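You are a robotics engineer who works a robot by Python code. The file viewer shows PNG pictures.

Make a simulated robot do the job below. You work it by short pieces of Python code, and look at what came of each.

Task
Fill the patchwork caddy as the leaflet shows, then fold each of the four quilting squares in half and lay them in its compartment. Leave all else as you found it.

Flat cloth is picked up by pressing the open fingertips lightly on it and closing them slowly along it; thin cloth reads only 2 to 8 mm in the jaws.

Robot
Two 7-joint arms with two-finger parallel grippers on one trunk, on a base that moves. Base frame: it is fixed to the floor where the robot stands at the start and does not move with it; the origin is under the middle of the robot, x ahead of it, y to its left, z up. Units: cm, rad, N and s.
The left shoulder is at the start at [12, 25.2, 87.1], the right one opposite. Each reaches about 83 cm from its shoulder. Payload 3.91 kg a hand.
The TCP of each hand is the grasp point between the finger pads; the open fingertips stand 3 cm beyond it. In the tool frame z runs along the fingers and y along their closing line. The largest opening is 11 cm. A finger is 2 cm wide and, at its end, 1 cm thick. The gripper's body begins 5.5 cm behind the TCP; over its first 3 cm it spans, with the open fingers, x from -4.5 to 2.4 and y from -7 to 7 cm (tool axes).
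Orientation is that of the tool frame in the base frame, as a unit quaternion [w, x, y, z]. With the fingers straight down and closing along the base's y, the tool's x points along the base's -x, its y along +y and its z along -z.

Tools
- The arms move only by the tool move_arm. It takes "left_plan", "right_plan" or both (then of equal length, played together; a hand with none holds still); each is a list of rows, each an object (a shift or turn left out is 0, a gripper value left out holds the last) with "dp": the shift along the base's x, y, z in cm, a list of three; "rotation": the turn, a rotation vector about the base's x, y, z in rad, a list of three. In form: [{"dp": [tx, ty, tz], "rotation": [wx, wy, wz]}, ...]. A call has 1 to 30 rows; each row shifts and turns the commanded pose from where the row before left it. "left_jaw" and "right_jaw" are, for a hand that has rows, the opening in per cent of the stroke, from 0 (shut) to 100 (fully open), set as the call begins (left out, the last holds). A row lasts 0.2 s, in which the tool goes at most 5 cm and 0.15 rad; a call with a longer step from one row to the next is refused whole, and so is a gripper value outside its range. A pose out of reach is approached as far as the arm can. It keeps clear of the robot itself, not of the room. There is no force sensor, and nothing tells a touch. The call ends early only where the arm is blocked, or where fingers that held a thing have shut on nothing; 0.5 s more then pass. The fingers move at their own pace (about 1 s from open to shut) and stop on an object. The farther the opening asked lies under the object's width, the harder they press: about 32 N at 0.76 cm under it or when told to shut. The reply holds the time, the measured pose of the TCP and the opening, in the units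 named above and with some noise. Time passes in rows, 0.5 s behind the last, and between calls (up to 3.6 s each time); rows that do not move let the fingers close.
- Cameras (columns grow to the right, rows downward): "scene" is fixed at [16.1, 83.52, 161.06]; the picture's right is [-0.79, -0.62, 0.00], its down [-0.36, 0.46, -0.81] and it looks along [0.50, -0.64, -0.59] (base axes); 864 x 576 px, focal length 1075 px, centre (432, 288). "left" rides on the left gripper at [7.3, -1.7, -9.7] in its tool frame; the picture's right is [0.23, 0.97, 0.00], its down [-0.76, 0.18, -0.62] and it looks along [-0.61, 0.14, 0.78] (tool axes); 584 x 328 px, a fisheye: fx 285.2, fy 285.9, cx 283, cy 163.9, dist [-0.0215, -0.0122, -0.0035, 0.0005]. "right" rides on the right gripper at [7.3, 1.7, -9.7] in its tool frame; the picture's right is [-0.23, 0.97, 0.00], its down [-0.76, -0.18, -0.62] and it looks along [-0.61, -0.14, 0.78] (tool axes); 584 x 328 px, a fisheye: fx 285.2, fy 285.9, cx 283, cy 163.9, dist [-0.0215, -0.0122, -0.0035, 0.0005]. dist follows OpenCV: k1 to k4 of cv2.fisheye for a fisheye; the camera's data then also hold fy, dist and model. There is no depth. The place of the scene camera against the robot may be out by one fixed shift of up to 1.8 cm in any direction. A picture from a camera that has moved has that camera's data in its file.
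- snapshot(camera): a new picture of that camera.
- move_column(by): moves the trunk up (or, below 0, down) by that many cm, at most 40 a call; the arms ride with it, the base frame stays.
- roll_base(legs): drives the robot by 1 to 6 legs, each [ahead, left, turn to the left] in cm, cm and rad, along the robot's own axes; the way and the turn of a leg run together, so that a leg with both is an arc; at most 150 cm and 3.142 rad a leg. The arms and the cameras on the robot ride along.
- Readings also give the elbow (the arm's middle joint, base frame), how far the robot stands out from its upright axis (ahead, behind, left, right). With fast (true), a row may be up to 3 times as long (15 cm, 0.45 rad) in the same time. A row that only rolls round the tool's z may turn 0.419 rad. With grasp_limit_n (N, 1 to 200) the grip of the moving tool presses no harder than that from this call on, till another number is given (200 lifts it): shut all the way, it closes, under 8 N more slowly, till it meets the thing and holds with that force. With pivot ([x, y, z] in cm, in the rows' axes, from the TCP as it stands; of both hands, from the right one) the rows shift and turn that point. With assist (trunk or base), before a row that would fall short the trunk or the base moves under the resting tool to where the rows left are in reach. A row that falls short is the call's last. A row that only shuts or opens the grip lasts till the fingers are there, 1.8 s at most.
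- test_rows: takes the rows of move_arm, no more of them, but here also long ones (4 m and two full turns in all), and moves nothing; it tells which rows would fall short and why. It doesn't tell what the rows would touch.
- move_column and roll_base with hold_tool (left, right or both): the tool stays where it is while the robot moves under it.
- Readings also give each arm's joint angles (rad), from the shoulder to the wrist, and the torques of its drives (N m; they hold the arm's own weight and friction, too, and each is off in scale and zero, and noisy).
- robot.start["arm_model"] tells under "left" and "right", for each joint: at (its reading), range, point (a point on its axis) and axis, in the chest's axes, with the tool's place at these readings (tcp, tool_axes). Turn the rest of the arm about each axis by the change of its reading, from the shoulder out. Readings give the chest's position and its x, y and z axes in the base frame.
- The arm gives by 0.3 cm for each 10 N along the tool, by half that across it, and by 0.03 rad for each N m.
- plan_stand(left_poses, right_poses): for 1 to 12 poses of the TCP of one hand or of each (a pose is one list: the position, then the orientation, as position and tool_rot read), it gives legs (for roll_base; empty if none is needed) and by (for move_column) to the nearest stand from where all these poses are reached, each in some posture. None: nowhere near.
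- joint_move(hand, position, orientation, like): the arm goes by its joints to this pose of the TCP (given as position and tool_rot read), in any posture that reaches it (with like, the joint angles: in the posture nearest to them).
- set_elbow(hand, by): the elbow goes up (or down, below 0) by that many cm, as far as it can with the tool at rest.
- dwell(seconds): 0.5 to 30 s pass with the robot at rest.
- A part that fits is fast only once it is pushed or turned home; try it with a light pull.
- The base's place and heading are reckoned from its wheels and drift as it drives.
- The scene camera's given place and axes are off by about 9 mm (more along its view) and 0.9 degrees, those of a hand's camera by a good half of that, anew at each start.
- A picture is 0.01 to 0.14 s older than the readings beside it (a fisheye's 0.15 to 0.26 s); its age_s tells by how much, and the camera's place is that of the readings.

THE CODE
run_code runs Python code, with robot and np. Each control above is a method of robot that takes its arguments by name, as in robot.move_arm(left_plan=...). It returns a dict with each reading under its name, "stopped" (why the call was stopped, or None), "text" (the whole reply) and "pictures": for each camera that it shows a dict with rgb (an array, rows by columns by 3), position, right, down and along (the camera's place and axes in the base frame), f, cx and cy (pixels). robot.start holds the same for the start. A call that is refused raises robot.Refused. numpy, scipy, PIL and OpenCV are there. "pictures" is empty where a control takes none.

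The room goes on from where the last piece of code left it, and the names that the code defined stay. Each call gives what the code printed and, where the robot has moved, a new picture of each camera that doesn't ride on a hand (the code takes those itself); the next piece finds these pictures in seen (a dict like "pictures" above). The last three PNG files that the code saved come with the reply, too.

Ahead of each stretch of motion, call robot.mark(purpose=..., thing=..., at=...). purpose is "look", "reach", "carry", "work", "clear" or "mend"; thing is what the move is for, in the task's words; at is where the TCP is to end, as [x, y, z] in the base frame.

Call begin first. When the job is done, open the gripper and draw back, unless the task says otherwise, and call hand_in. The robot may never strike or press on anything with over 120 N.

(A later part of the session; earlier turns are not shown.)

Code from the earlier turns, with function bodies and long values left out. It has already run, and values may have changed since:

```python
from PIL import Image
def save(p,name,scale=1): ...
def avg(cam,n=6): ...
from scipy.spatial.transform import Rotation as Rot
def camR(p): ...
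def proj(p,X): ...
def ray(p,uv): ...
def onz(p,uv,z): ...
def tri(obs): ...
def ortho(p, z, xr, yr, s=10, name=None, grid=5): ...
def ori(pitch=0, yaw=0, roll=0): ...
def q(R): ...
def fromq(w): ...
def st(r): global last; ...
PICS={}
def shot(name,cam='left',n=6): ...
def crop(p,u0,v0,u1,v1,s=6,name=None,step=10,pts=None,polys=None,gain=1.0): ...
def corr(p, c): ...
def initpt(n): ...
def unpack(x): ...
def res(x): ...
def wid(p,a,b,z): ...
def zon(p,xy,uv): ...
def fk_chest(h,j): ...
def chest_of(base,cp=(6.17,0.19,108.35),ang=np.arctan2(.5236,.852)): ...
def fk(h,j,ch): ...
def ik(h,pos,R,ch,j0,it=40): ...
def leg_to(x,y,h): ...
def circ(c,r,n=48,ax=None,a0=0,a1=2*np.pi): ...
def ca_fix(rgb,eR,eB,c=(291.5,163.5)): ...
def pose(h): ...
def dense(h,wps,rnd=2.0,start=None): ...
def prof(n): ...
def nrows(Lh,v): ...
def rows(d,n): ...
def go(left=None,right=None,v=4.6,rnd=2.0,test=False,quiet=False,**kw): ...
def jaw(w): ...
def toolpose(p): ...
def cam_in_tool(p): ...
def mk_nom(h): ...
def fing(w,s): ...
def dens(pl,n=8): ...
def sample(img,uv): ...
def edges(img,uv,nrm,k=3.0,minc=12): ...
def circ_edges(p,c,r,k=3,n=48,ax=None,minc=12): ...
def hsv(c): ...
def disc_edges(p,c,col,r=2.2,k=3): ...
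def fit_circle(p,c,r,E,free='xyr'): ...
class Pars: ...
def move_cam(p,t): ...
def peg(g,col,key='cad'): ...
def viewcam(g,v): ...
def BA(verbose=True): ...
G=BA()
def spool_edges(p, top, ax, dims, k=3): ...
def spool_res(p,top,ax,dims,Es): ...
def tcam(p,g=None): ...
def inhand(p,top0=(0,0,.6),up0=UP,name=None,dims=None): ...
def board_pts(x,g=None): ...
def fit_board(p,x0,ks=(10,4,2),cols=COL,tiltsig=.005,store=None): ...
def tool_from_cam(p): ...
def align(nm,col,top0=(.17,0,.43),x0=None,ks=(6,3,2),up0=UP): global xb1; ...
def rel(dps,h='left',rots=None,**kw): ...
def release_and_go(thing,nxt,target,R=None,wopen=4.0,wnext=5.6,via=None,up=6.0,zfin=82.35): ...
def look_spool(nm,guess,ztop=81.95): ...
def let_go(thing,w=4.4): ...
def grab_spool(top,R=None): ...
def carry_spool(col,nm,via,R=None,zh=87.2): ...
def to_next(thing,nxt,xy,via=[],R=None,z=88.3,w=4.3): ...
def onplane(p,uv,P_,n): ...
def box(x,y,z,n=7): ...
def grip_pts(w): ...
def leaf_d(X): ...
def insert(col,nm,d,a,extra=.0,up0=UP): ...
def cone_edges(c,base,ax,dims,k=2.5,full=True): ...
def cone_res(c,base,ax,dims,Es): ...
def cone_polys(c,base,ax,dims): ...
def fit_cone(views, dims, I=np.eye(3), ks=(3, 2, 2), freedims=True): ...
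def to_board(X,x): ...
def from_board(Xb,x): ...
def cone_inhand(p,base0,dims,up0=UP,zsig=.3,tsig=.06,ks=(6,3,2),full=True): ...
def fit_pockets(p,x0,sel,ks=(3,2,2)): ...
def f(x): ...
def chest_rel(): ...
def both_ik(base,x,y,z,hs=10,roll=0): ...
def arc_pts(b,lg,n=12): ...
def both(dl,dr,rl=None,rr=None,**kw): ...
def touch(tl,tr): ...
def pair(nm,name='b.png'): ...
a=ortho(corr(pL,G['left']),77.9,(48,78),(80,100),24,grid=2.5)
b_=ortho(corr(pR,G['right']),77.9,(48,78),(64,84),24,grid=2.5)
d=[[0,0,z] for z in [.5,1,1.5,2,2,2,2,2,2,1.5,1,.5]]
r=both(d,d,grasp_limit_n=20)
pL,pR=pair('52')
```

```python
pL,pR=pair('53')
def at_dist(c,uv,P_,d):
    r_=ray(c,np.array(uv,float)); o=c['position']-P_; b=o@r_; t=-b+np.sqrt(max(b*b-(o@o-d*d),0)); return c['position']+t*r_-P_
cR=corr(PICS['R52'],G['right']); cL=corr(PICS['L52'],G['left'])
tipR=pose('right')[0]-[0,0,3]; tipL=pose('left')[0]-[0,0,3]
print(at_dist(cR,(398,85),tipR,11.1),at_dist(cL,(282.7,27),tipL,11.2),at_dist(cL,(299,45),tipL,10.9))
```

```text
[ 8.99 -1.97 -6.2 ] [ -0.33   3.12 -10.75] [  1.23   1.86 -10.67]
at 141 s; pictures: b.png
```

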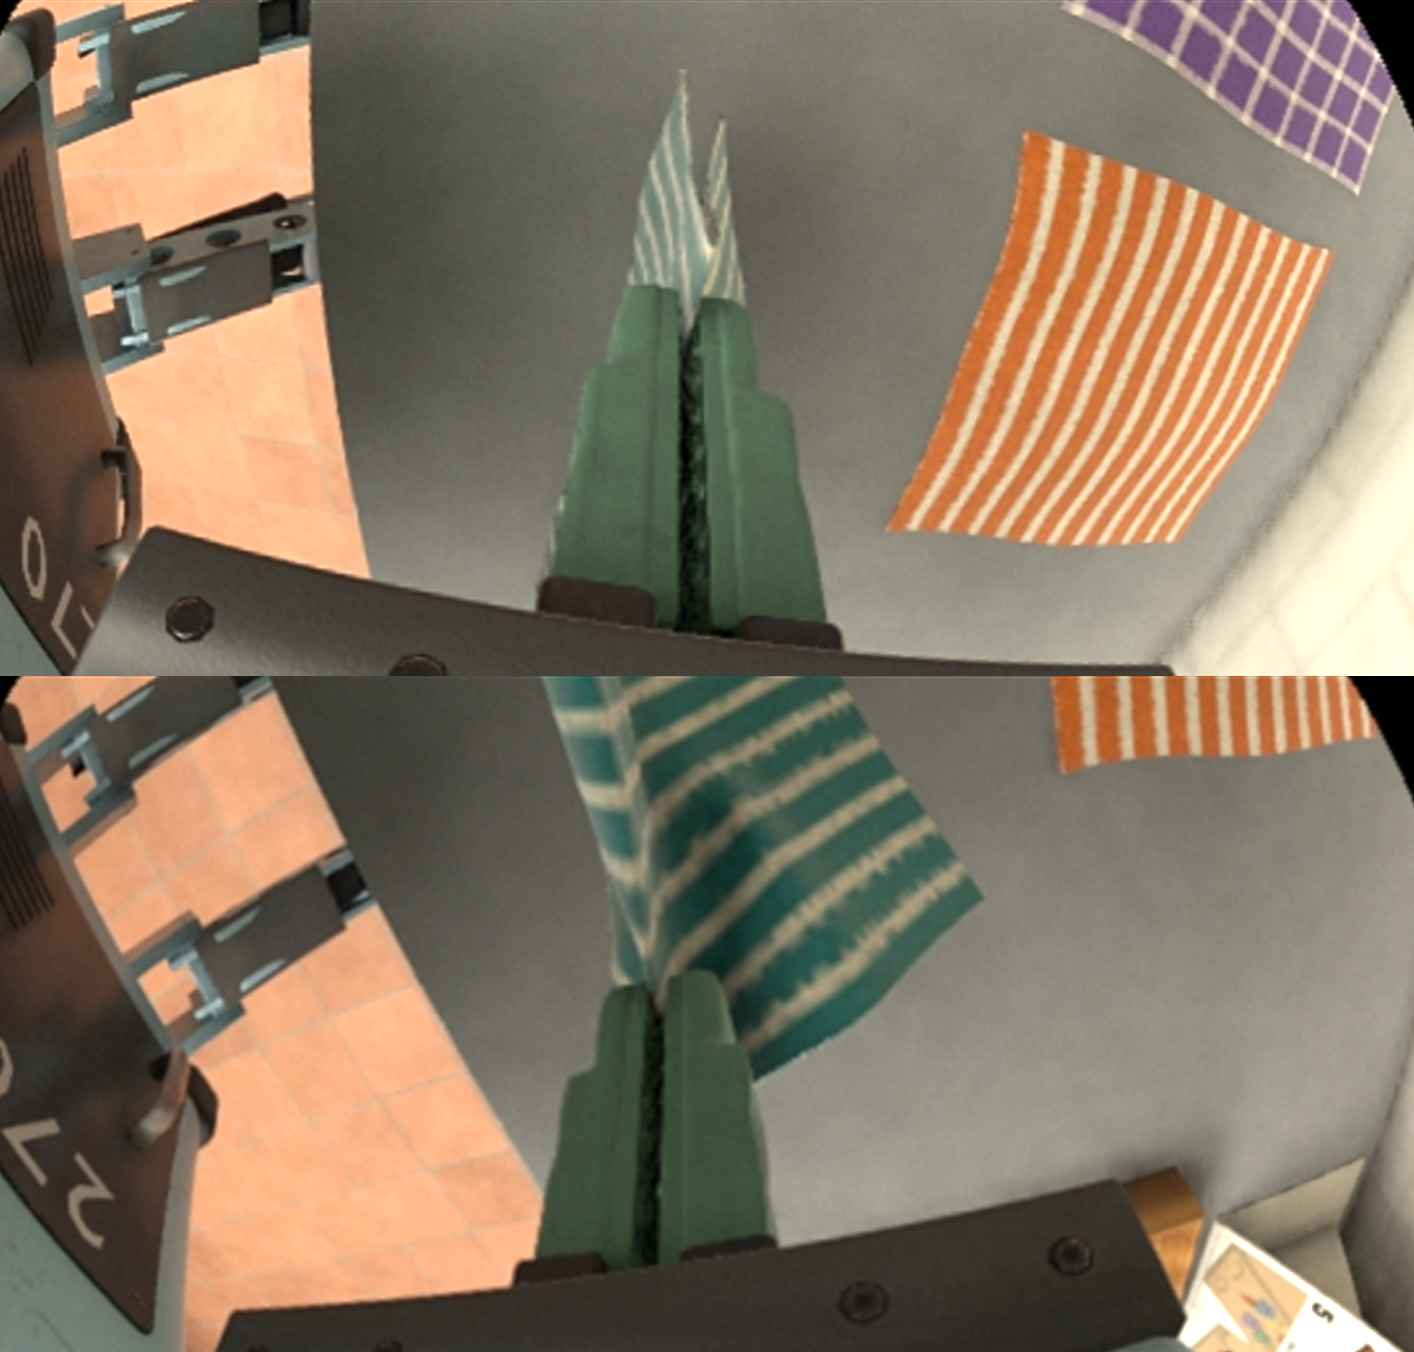

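```python
robot.mark(purpose='carry',thing='green quilting square',at=[77,34,82])
r=robot.roll_base(legs=[leg_to(28,23.6,0)]); st(r)
pL,pR=pair('54')
a=ortho(corr(pL,G['left']),82.4,(52,96),(0,46),18,grid=2.5); b_=ortho(corr(pR,G['right']),82.4,(52,96),(-10,30),18,grid=2.5)
Image.fromarray(np.hstack([a,b_])).save('a.png')
```

```text
t 145.7 stopped None
left [63.14, 35.46, 98.83] [-0.001, 0.735, 0.678, 0.003] w 0.24 j [2.29, 0.604, -1.368, 2.262, 1.868, -1.712, 0.056] elb [64.41, 65.91, 112.69]
right [62.13, 16.34, 98.81] [-0.002, 0.734, 0.679, 0.003] w 0.22 j [2.574, 0.504, -1.653, 2.224, -1.171, 1.442, 0.168] elb [62.11, -14.39, 120.4]
base [27.56, 25.01, -0.018] chest [33.47, 24.59, 108.31] [0.8517, -0.0134, -0.5239] out [43.0, 31.0, 48.0, 45.0] [-33.6, 17.8]
at 146 s; pictures: scene, b.png, a.png
```

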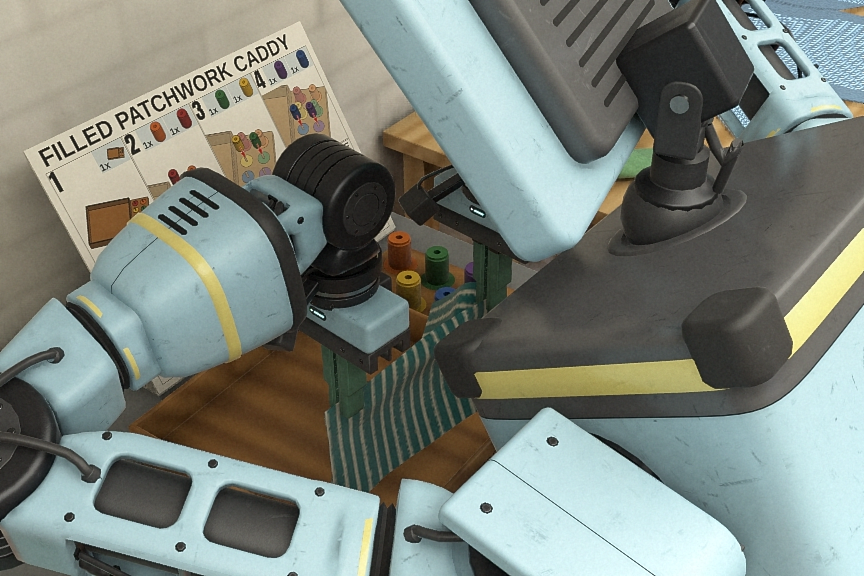

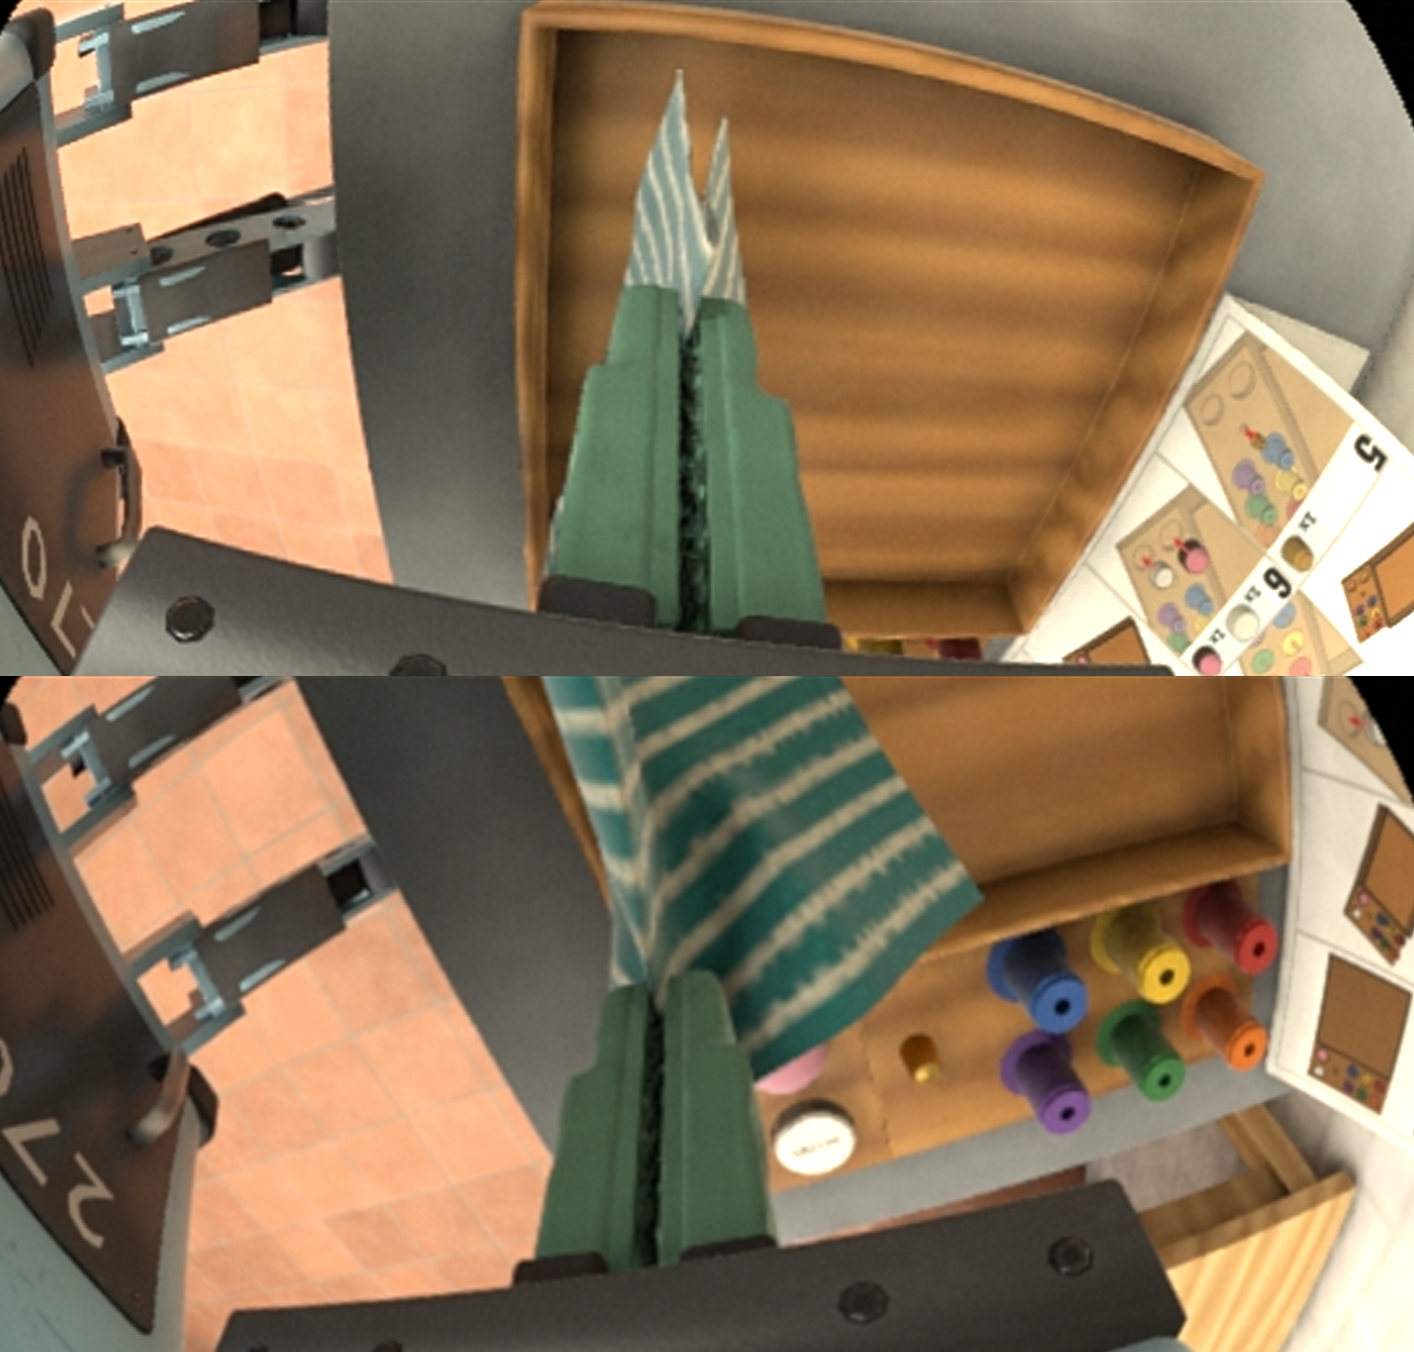

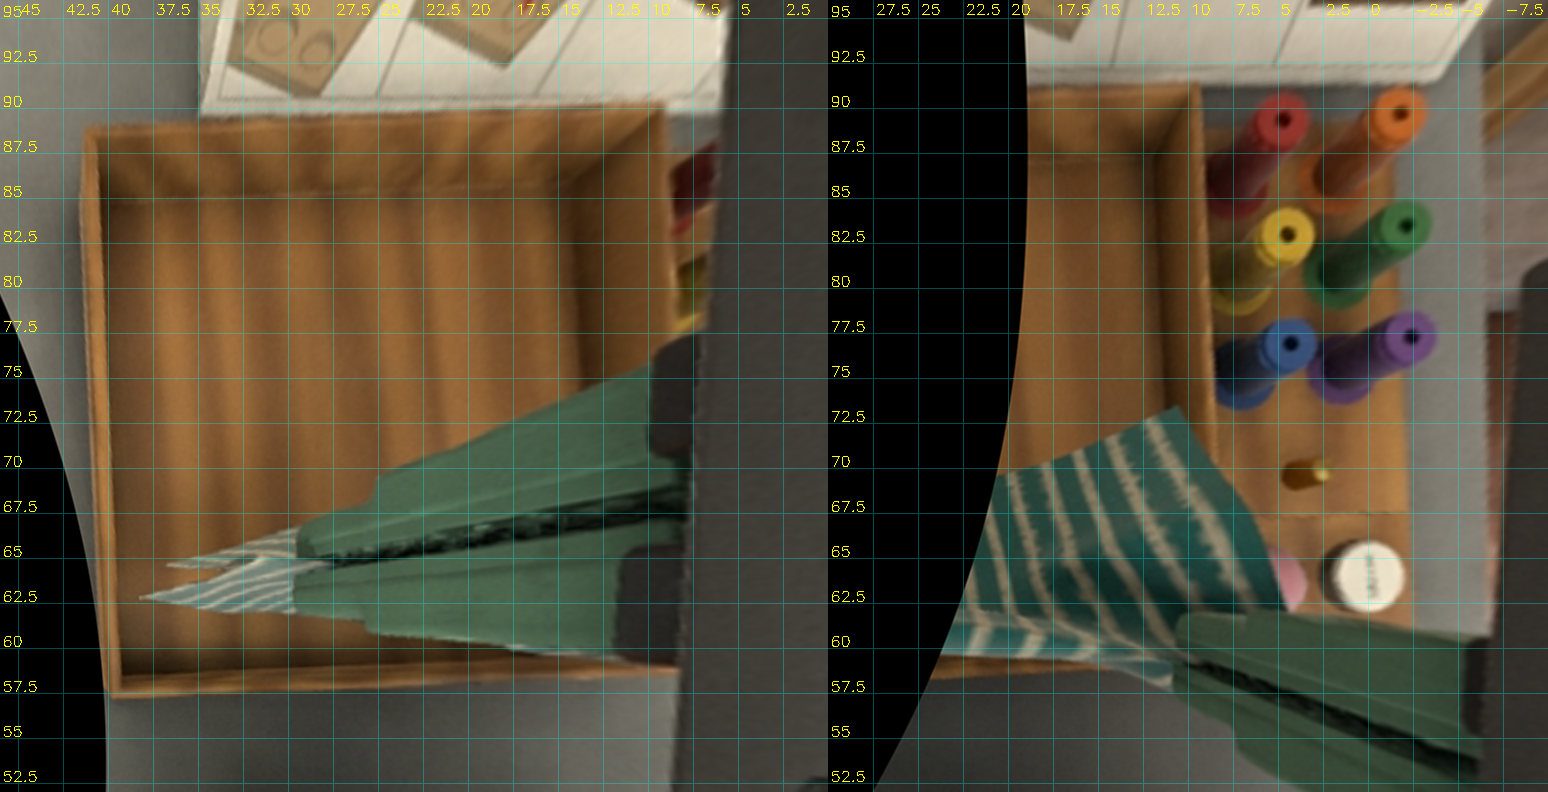

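```python
ZF=78.35
def pair_state():
    tips={h:pose(h)[0]+pose(h)[1].apply([0,0,3]) for h in ['left','right']}; return tips
def yaw_of(R_): y=R_.apply([0,1,0]); return np.degrees(np.arctan2(y[1],y[0]))-90
def pair_setup(cen,yawc,offR):
    # returns function (u,h,roll,v)-> poses of both hands
    tips=pair_state(); d=tips['left']-(tips['right']-offR); half=np.hypot(d[0],d[1])/2
    U=np.array([np.cos(np.radians(yawc)),np.sin(np.radians(yawc)),0]); V=np.array([-U[1],U[0],0])
    print('half spacing',half,'line yaw',np.degrees(np.arctan2(d[1],d[0]))-90)
    def fn(u,h,roll,v=0):
        R_=Rot.from_rotvec(V*np.radians(roll))*ori(0,yawc-90); c=np.array([cen[0],cen[1],ZF+h])+U*u+V*v
        return {'left':(c+V*half-R_.apply([0,0,3]),R_),'right':(c-V*half+offR-R_.apply([0,0,3]),R_)}
    return fn
def pair_rows(keys,cur=None):
    # keys: list of (poses dict, nrows, ease)
    cur=cur or {h:pose(h) for h in ['left','right']}; pl={'left_plan':[],'right_plan':[]}
    for ps,n,ease in keys:
        s=prof(n) if ease else np.linspace(0,1,n+1)
        for h in ['left','right']:
            d=ps[h][0]-cur[h][0]; rv=(ps[h][1]*cur[h][1].inv()).as_rotvec()
            pl[h+'_plan']+=[{'dp':(d*a).round(4).tolist(),'rotation':(rv*a).round(5).tolist()} for a in np.diff(s)]
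        cur=ps
    return pl
def run_pair(keys,**kw):
    pl=pair_rows(keys); t=robot.test_rows(**pl)['text']; print(len(pl['left_plan']),t)
    if 'every row' not in t: return None
    r=robot.move_arm(**pl,**kw); st(r); return r
fn=pair_setup((73.8,24.55),2.5,np.array([.6,.2,0]))
keys=[(fn(13.0,16.5,0),9,True),(fn(13.2,13.5,0),2,False),(fn(13.2,11.0,0),2,False),(fn(12,10,-3),1,False),(fn(10,8.4,-8),2,False)]
r=run_pair(keys)
pL,pR=pair('55')
```

```text
half spacing 9.691452348687747 line yaw -4.776797567891634
16 every row is in reach
t 149.9 stopped None
left [82.85, 34.77, 89.69] [0.051, 0.69, 0.721, 0.05] w 0.24 j [2.129, 0.489, -1.543, 1.686, 1.445, -1.552, -0.316] elb [66.59, 62.39, 107.49]
right [84.33, 15.65, 89.66] [0.049, 0.689, 0.721, 0.049] w 0.22 j [2.328, 0.38, -1.822, 1.566, -1.503, 1.34, -0.464] elb [66.0, -10.59, 113.1]
base [27.56, 25.05, -0.018] chest [33.44, 24.77, 108.32] [0.8516, -0.014, -0.524] out [62.0, 31.0, 45.0, 42.0] [-33.6, 17.8]
at 150 s; pictures: scene, b.png
```

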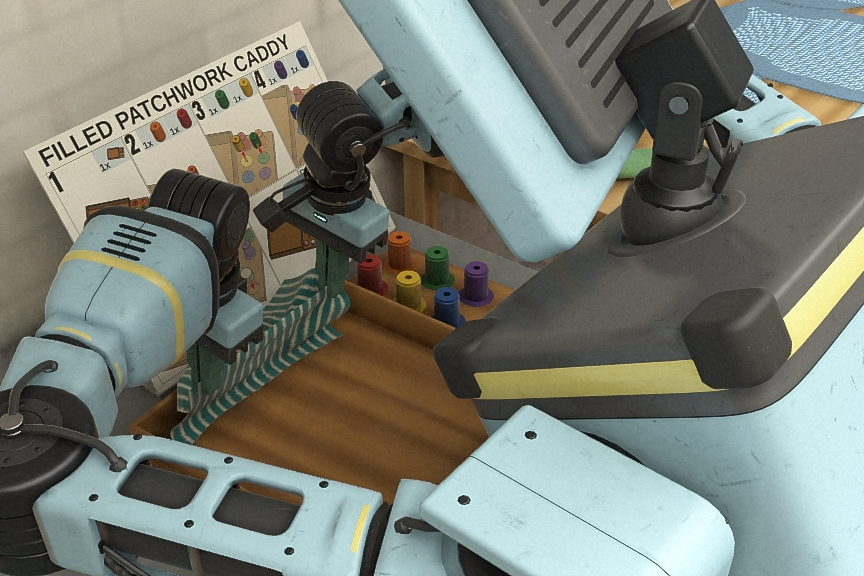

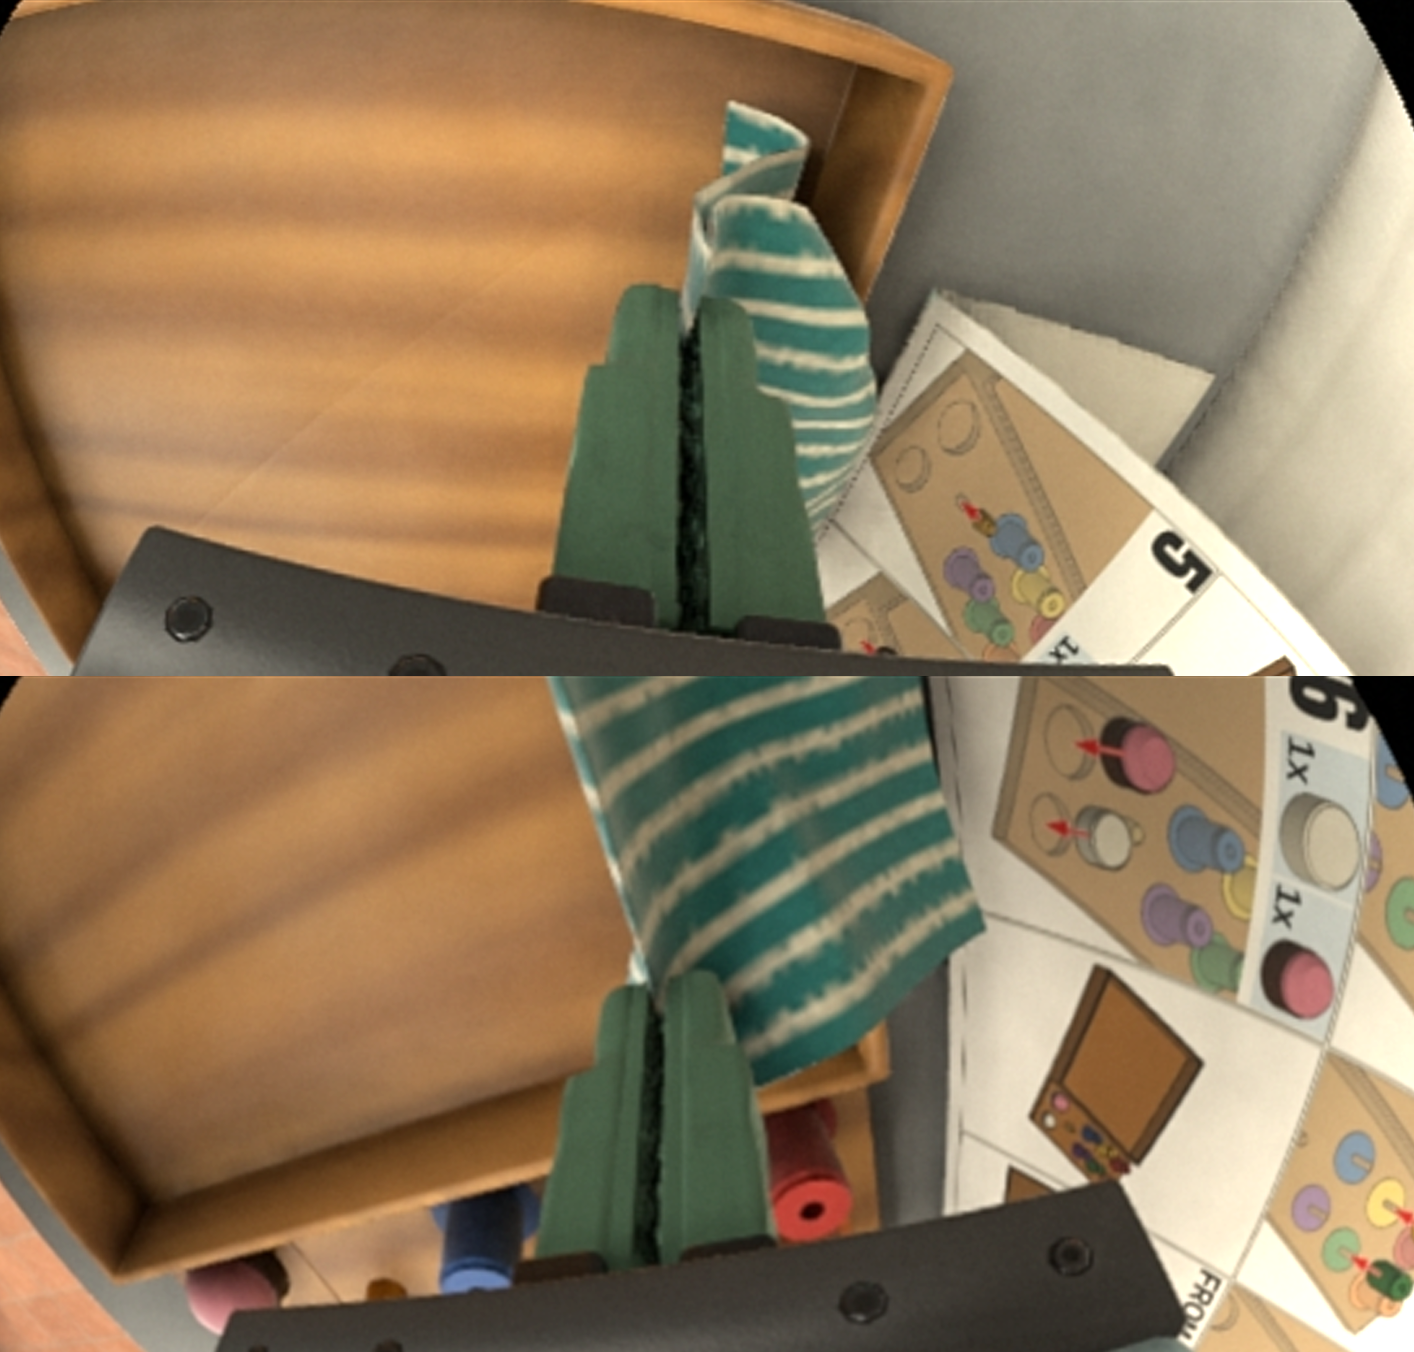

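```python
cL=corr(pL,G['left']); print(onz(cL,np.array([[300.4,39.2],[331,55]]),78.5))
keys=[(fn(7.5,9.8,-8),2,False),(fn(3,10,-8),3,False),(fn(-1,9,-10),2,False),(fn(-3.2,8,-12),2,False)]
r=run_pair(keys)
pL,pR=pair('56')
S=shot('S56','scene',n=3); crop(S,150,260,520,540,3.5,'a.png',step=0,gain=1.2)
```

```text
[[85.15 37.73 78.5 ]
 [87.81 37.15 78.5 ]]
9 every row is in reach
t 152.4 stopped None
left [69.61, 34.07, 89.3] [0.072, 0.687, 0.719, 0.075] w 0.24 j [2.129, 0.565, -1.557, 2.211, 1.381, -1.609, 0.131] elb [65.5, 64.81, 107.5]
right [70.95, 14.83, 89.28] [0.069, 0.687, 0.719, 0.078] w 0.22 j [2.405, 0.532, -1.85, 2.157, -1.653, 1.316, -0.005] elb [63.7, -15.29, 114.89]
base [27.56, 25.05, -0.018] chest [33.44, 24.76, 108.33] [0.8516, -0.0139, -0.5239] out [48.0, 31.0, 47.0, 47.0] [-33.6, 17.8]
at 153 s; pictures: scene, b.png, a.png
```

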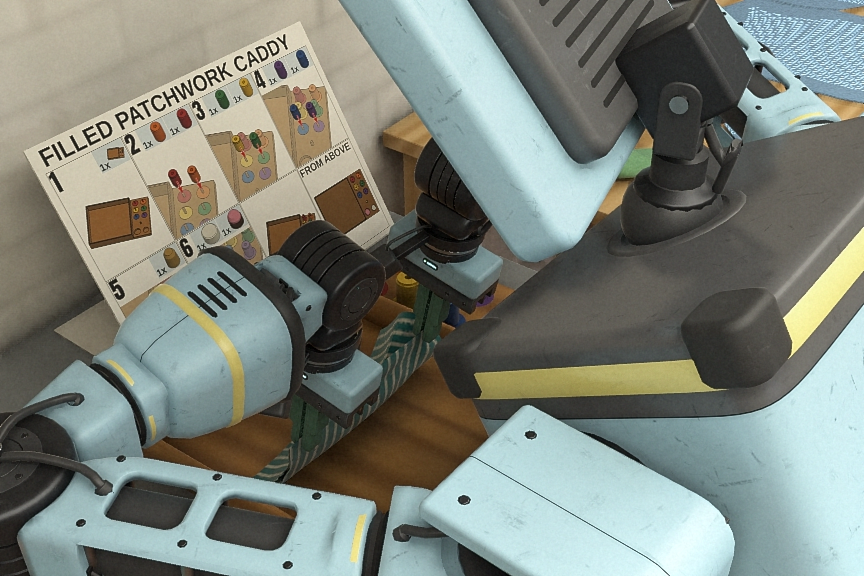

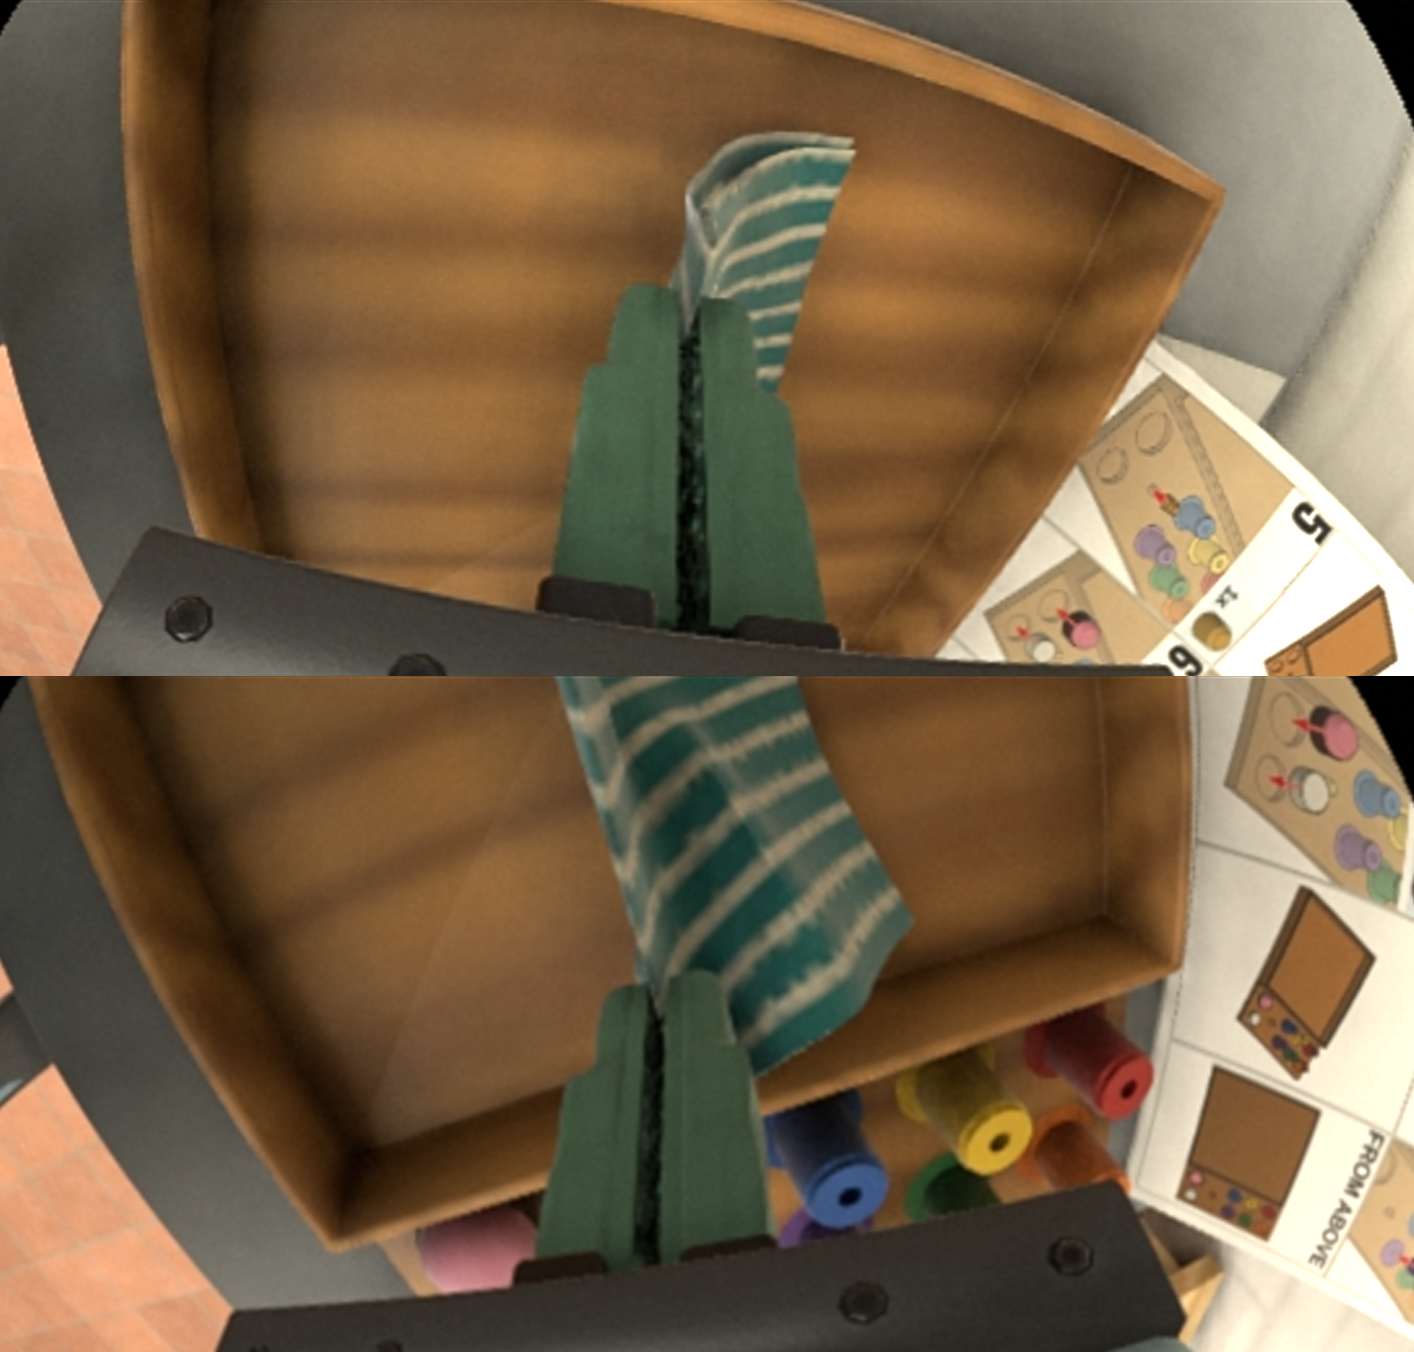

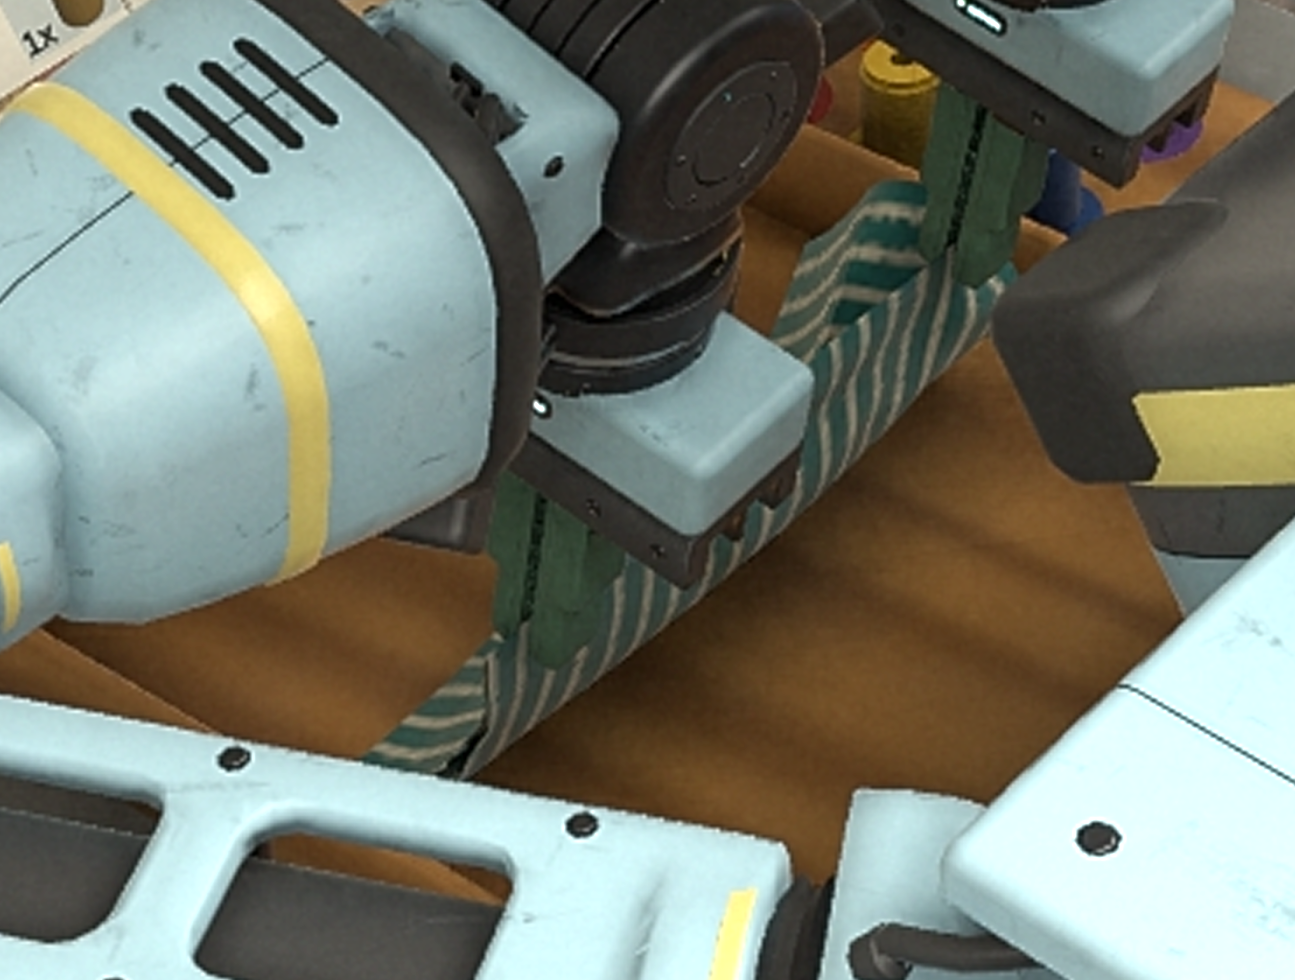

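```python
cL=corr(pL,G['left']); print(onz(cL,np.array([[348,54.]]),78.6))
keys=[(fn(-6.8,5.2,-16),3,False),(fn(-9.3,2.6,-19),2,False),(fn(-10.7,1.0,-20),2,False)]
r=run_pair(keys)
pL,pR=pair('57')
```

```text
[[76.53 37.02 78.6 ]]
7 every row is in reach
t 154.6 stopped None
left [61.74, 33.7, 82.16] [0.119, 0.681, 0.712, 0.124] w 0.24 j [1.995, 0.478, -1.766, 2.475, 0.998, -1.672, 0.504] elb [66.39, 62.1, 102.92]
right [63.17, 14.52, 82.28] [0.122, 0.682, 0.71, 0.125] w 0.22 j [2.278, 0.457, -2.007, 2.452, -2.1, 1.377, 0.457] elb [65.41, -13.21, 110.88]
base [27.56, 25.05, -0.018] chest [33.46, 24.77, 108.38] [0.8518, -0.014, -0.5236] out [45.0, 31.0, 45.0, 45.0] [-33.6, 17.8]
at 155 s; pictures: scene, b.png
```

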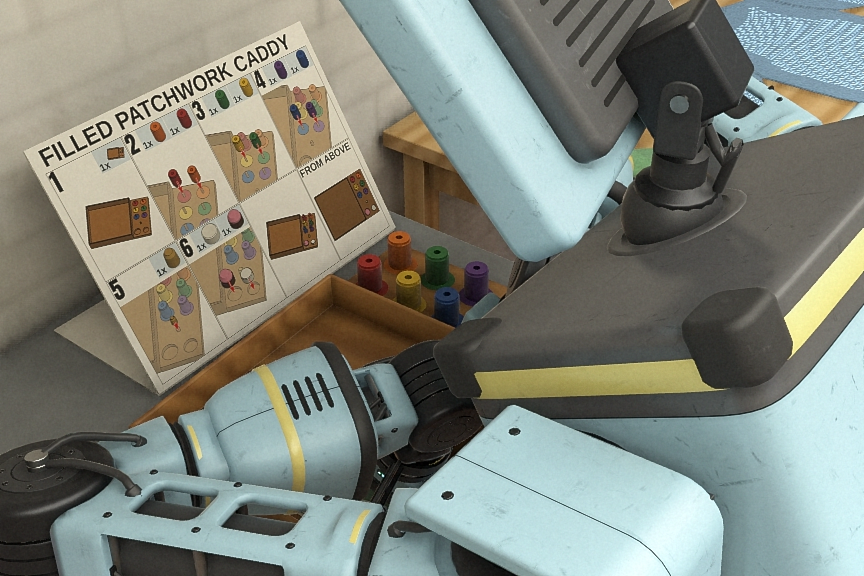

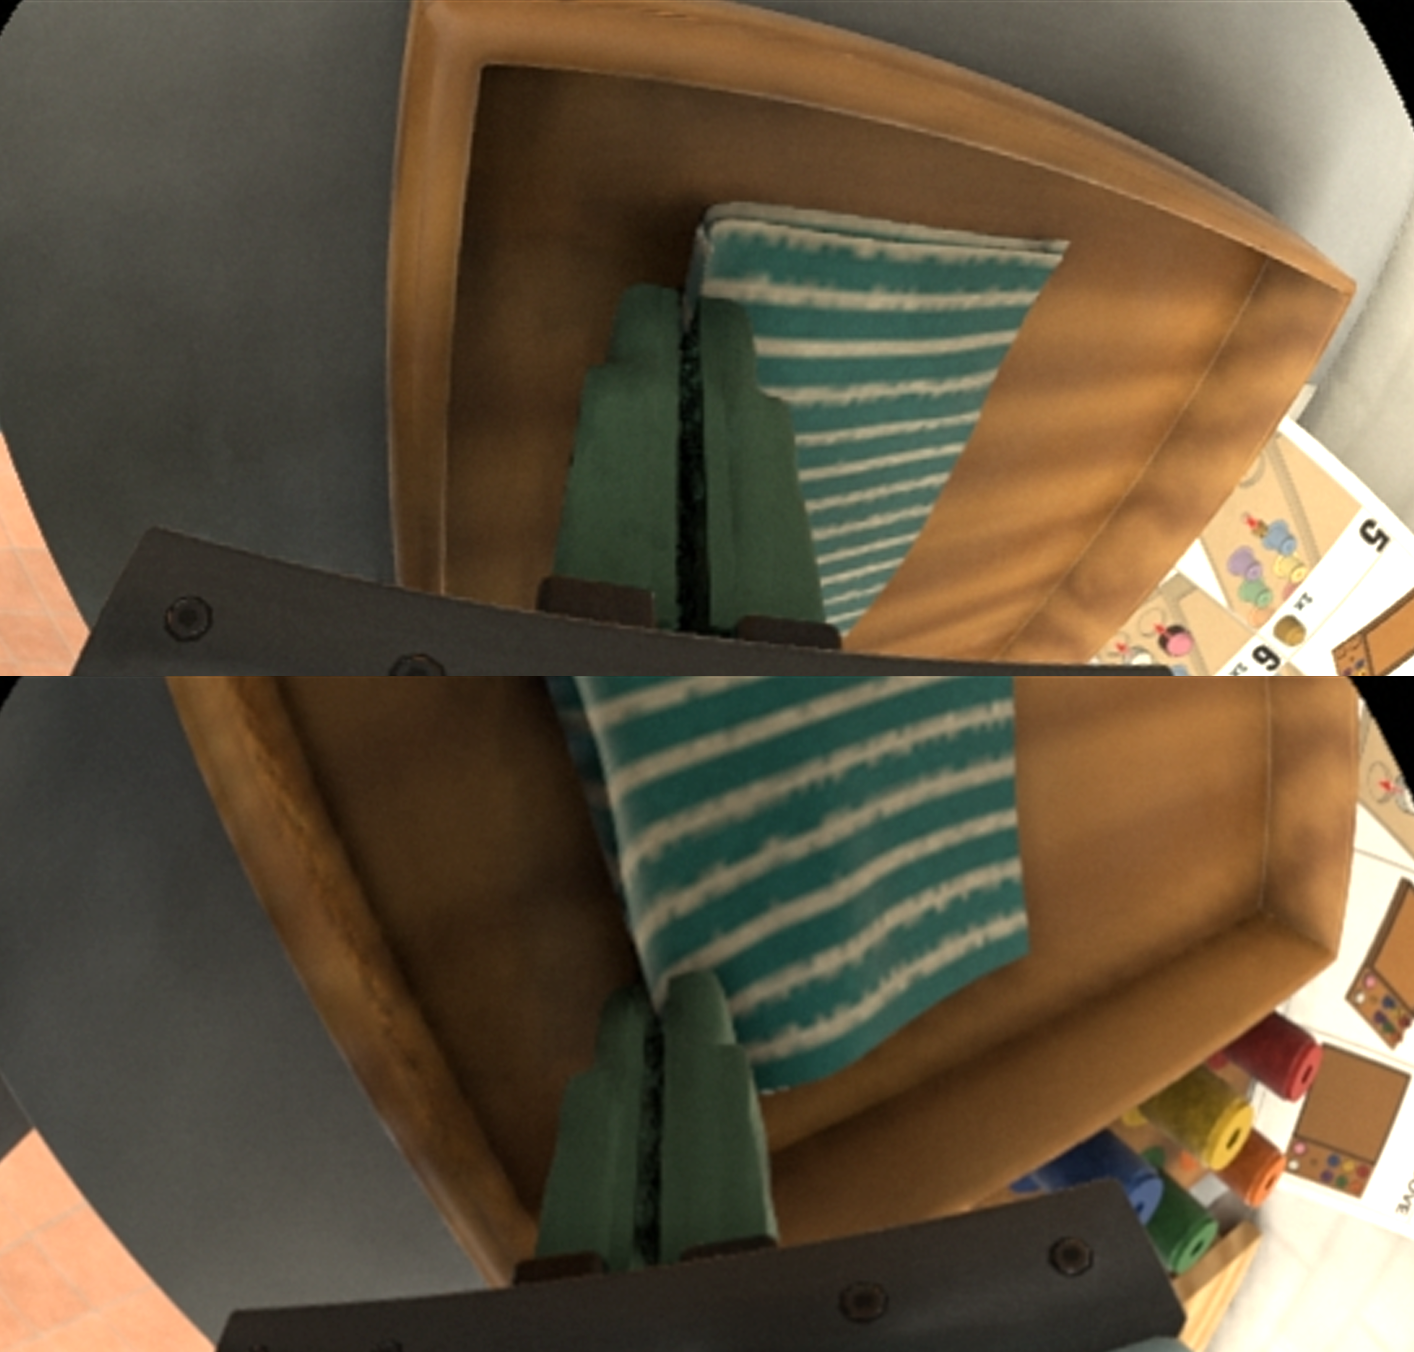

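```python
robot.mark(purpose='clear',thing='green quilting square',at=[68,34,97])
r=robot.move_arm(left_plan=[{}],right_plan=[{}],left_jaw=jaw(1.9),right_jaw=jaw(1.9)); st(r)
pair('58','a.png')
keys=[(fn(-11.4,3.6,-16),2,False),(fn(-10.5,7.5,-10),2,False),(fn(-8,12,-4),2,False),(fn(-5,15,0),2,False)]
r=run_pair(keys)
pL,pR=pair('59')
```

```text
t 155.7 stopped None
left [61.75, 33.72, 82.15] [0.119, 0.681, 0.712, 0.124] w 1.94 j [1.995, 0.478, -1.765, 2.475, 0.998, -1.672, 0.503] elb [66.3, 62.2, 102.79]
right [63.15, 14.53, 82.27] [0.122, 0.682, 0.711, 0.124] w 1.92 j [2.278, 0.457, -2.007, 2.45, -2.098, 1.377, 0.457] elb [65.41, -13.21, 110.88]
base [27.56, 25.05, -0.018] chest [33.46, 24.78, 108.37] [0.8518, -0.014, -0.5236] out [45.0, 31.0, 45.0, 45.0] [-33.6, 17.8]
8 every row is in reach
t 157.8 stopped None
left [68.34, 34.03, 96.35] [0.001, 0.692, 0.722, 0.0] w 1.94 j [2.203, 0.552, -1.389, 2.094, 1.74, -1.726, 0.052] elb [65.59, 64.39, 110.0]
right [69.85, 14.83, 96.31] [-0.001, 0.691, 0.723, -0.001] w 1.92 j [2.473, 0.531, -1.703, 2.019, -1.278, 1.485, -0.176] elb [63.09, -15.21, 117.09]
base [27.56, 25.05, -0.018] chest [33.47, 24.76, 108.18] [0.8508, -0.0139, -0.5253] out [48.0, 31.0, 47.0, 46.0] [-33.6, 17.8]
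at 158 s; pictures: scene, a.png, b.png
```

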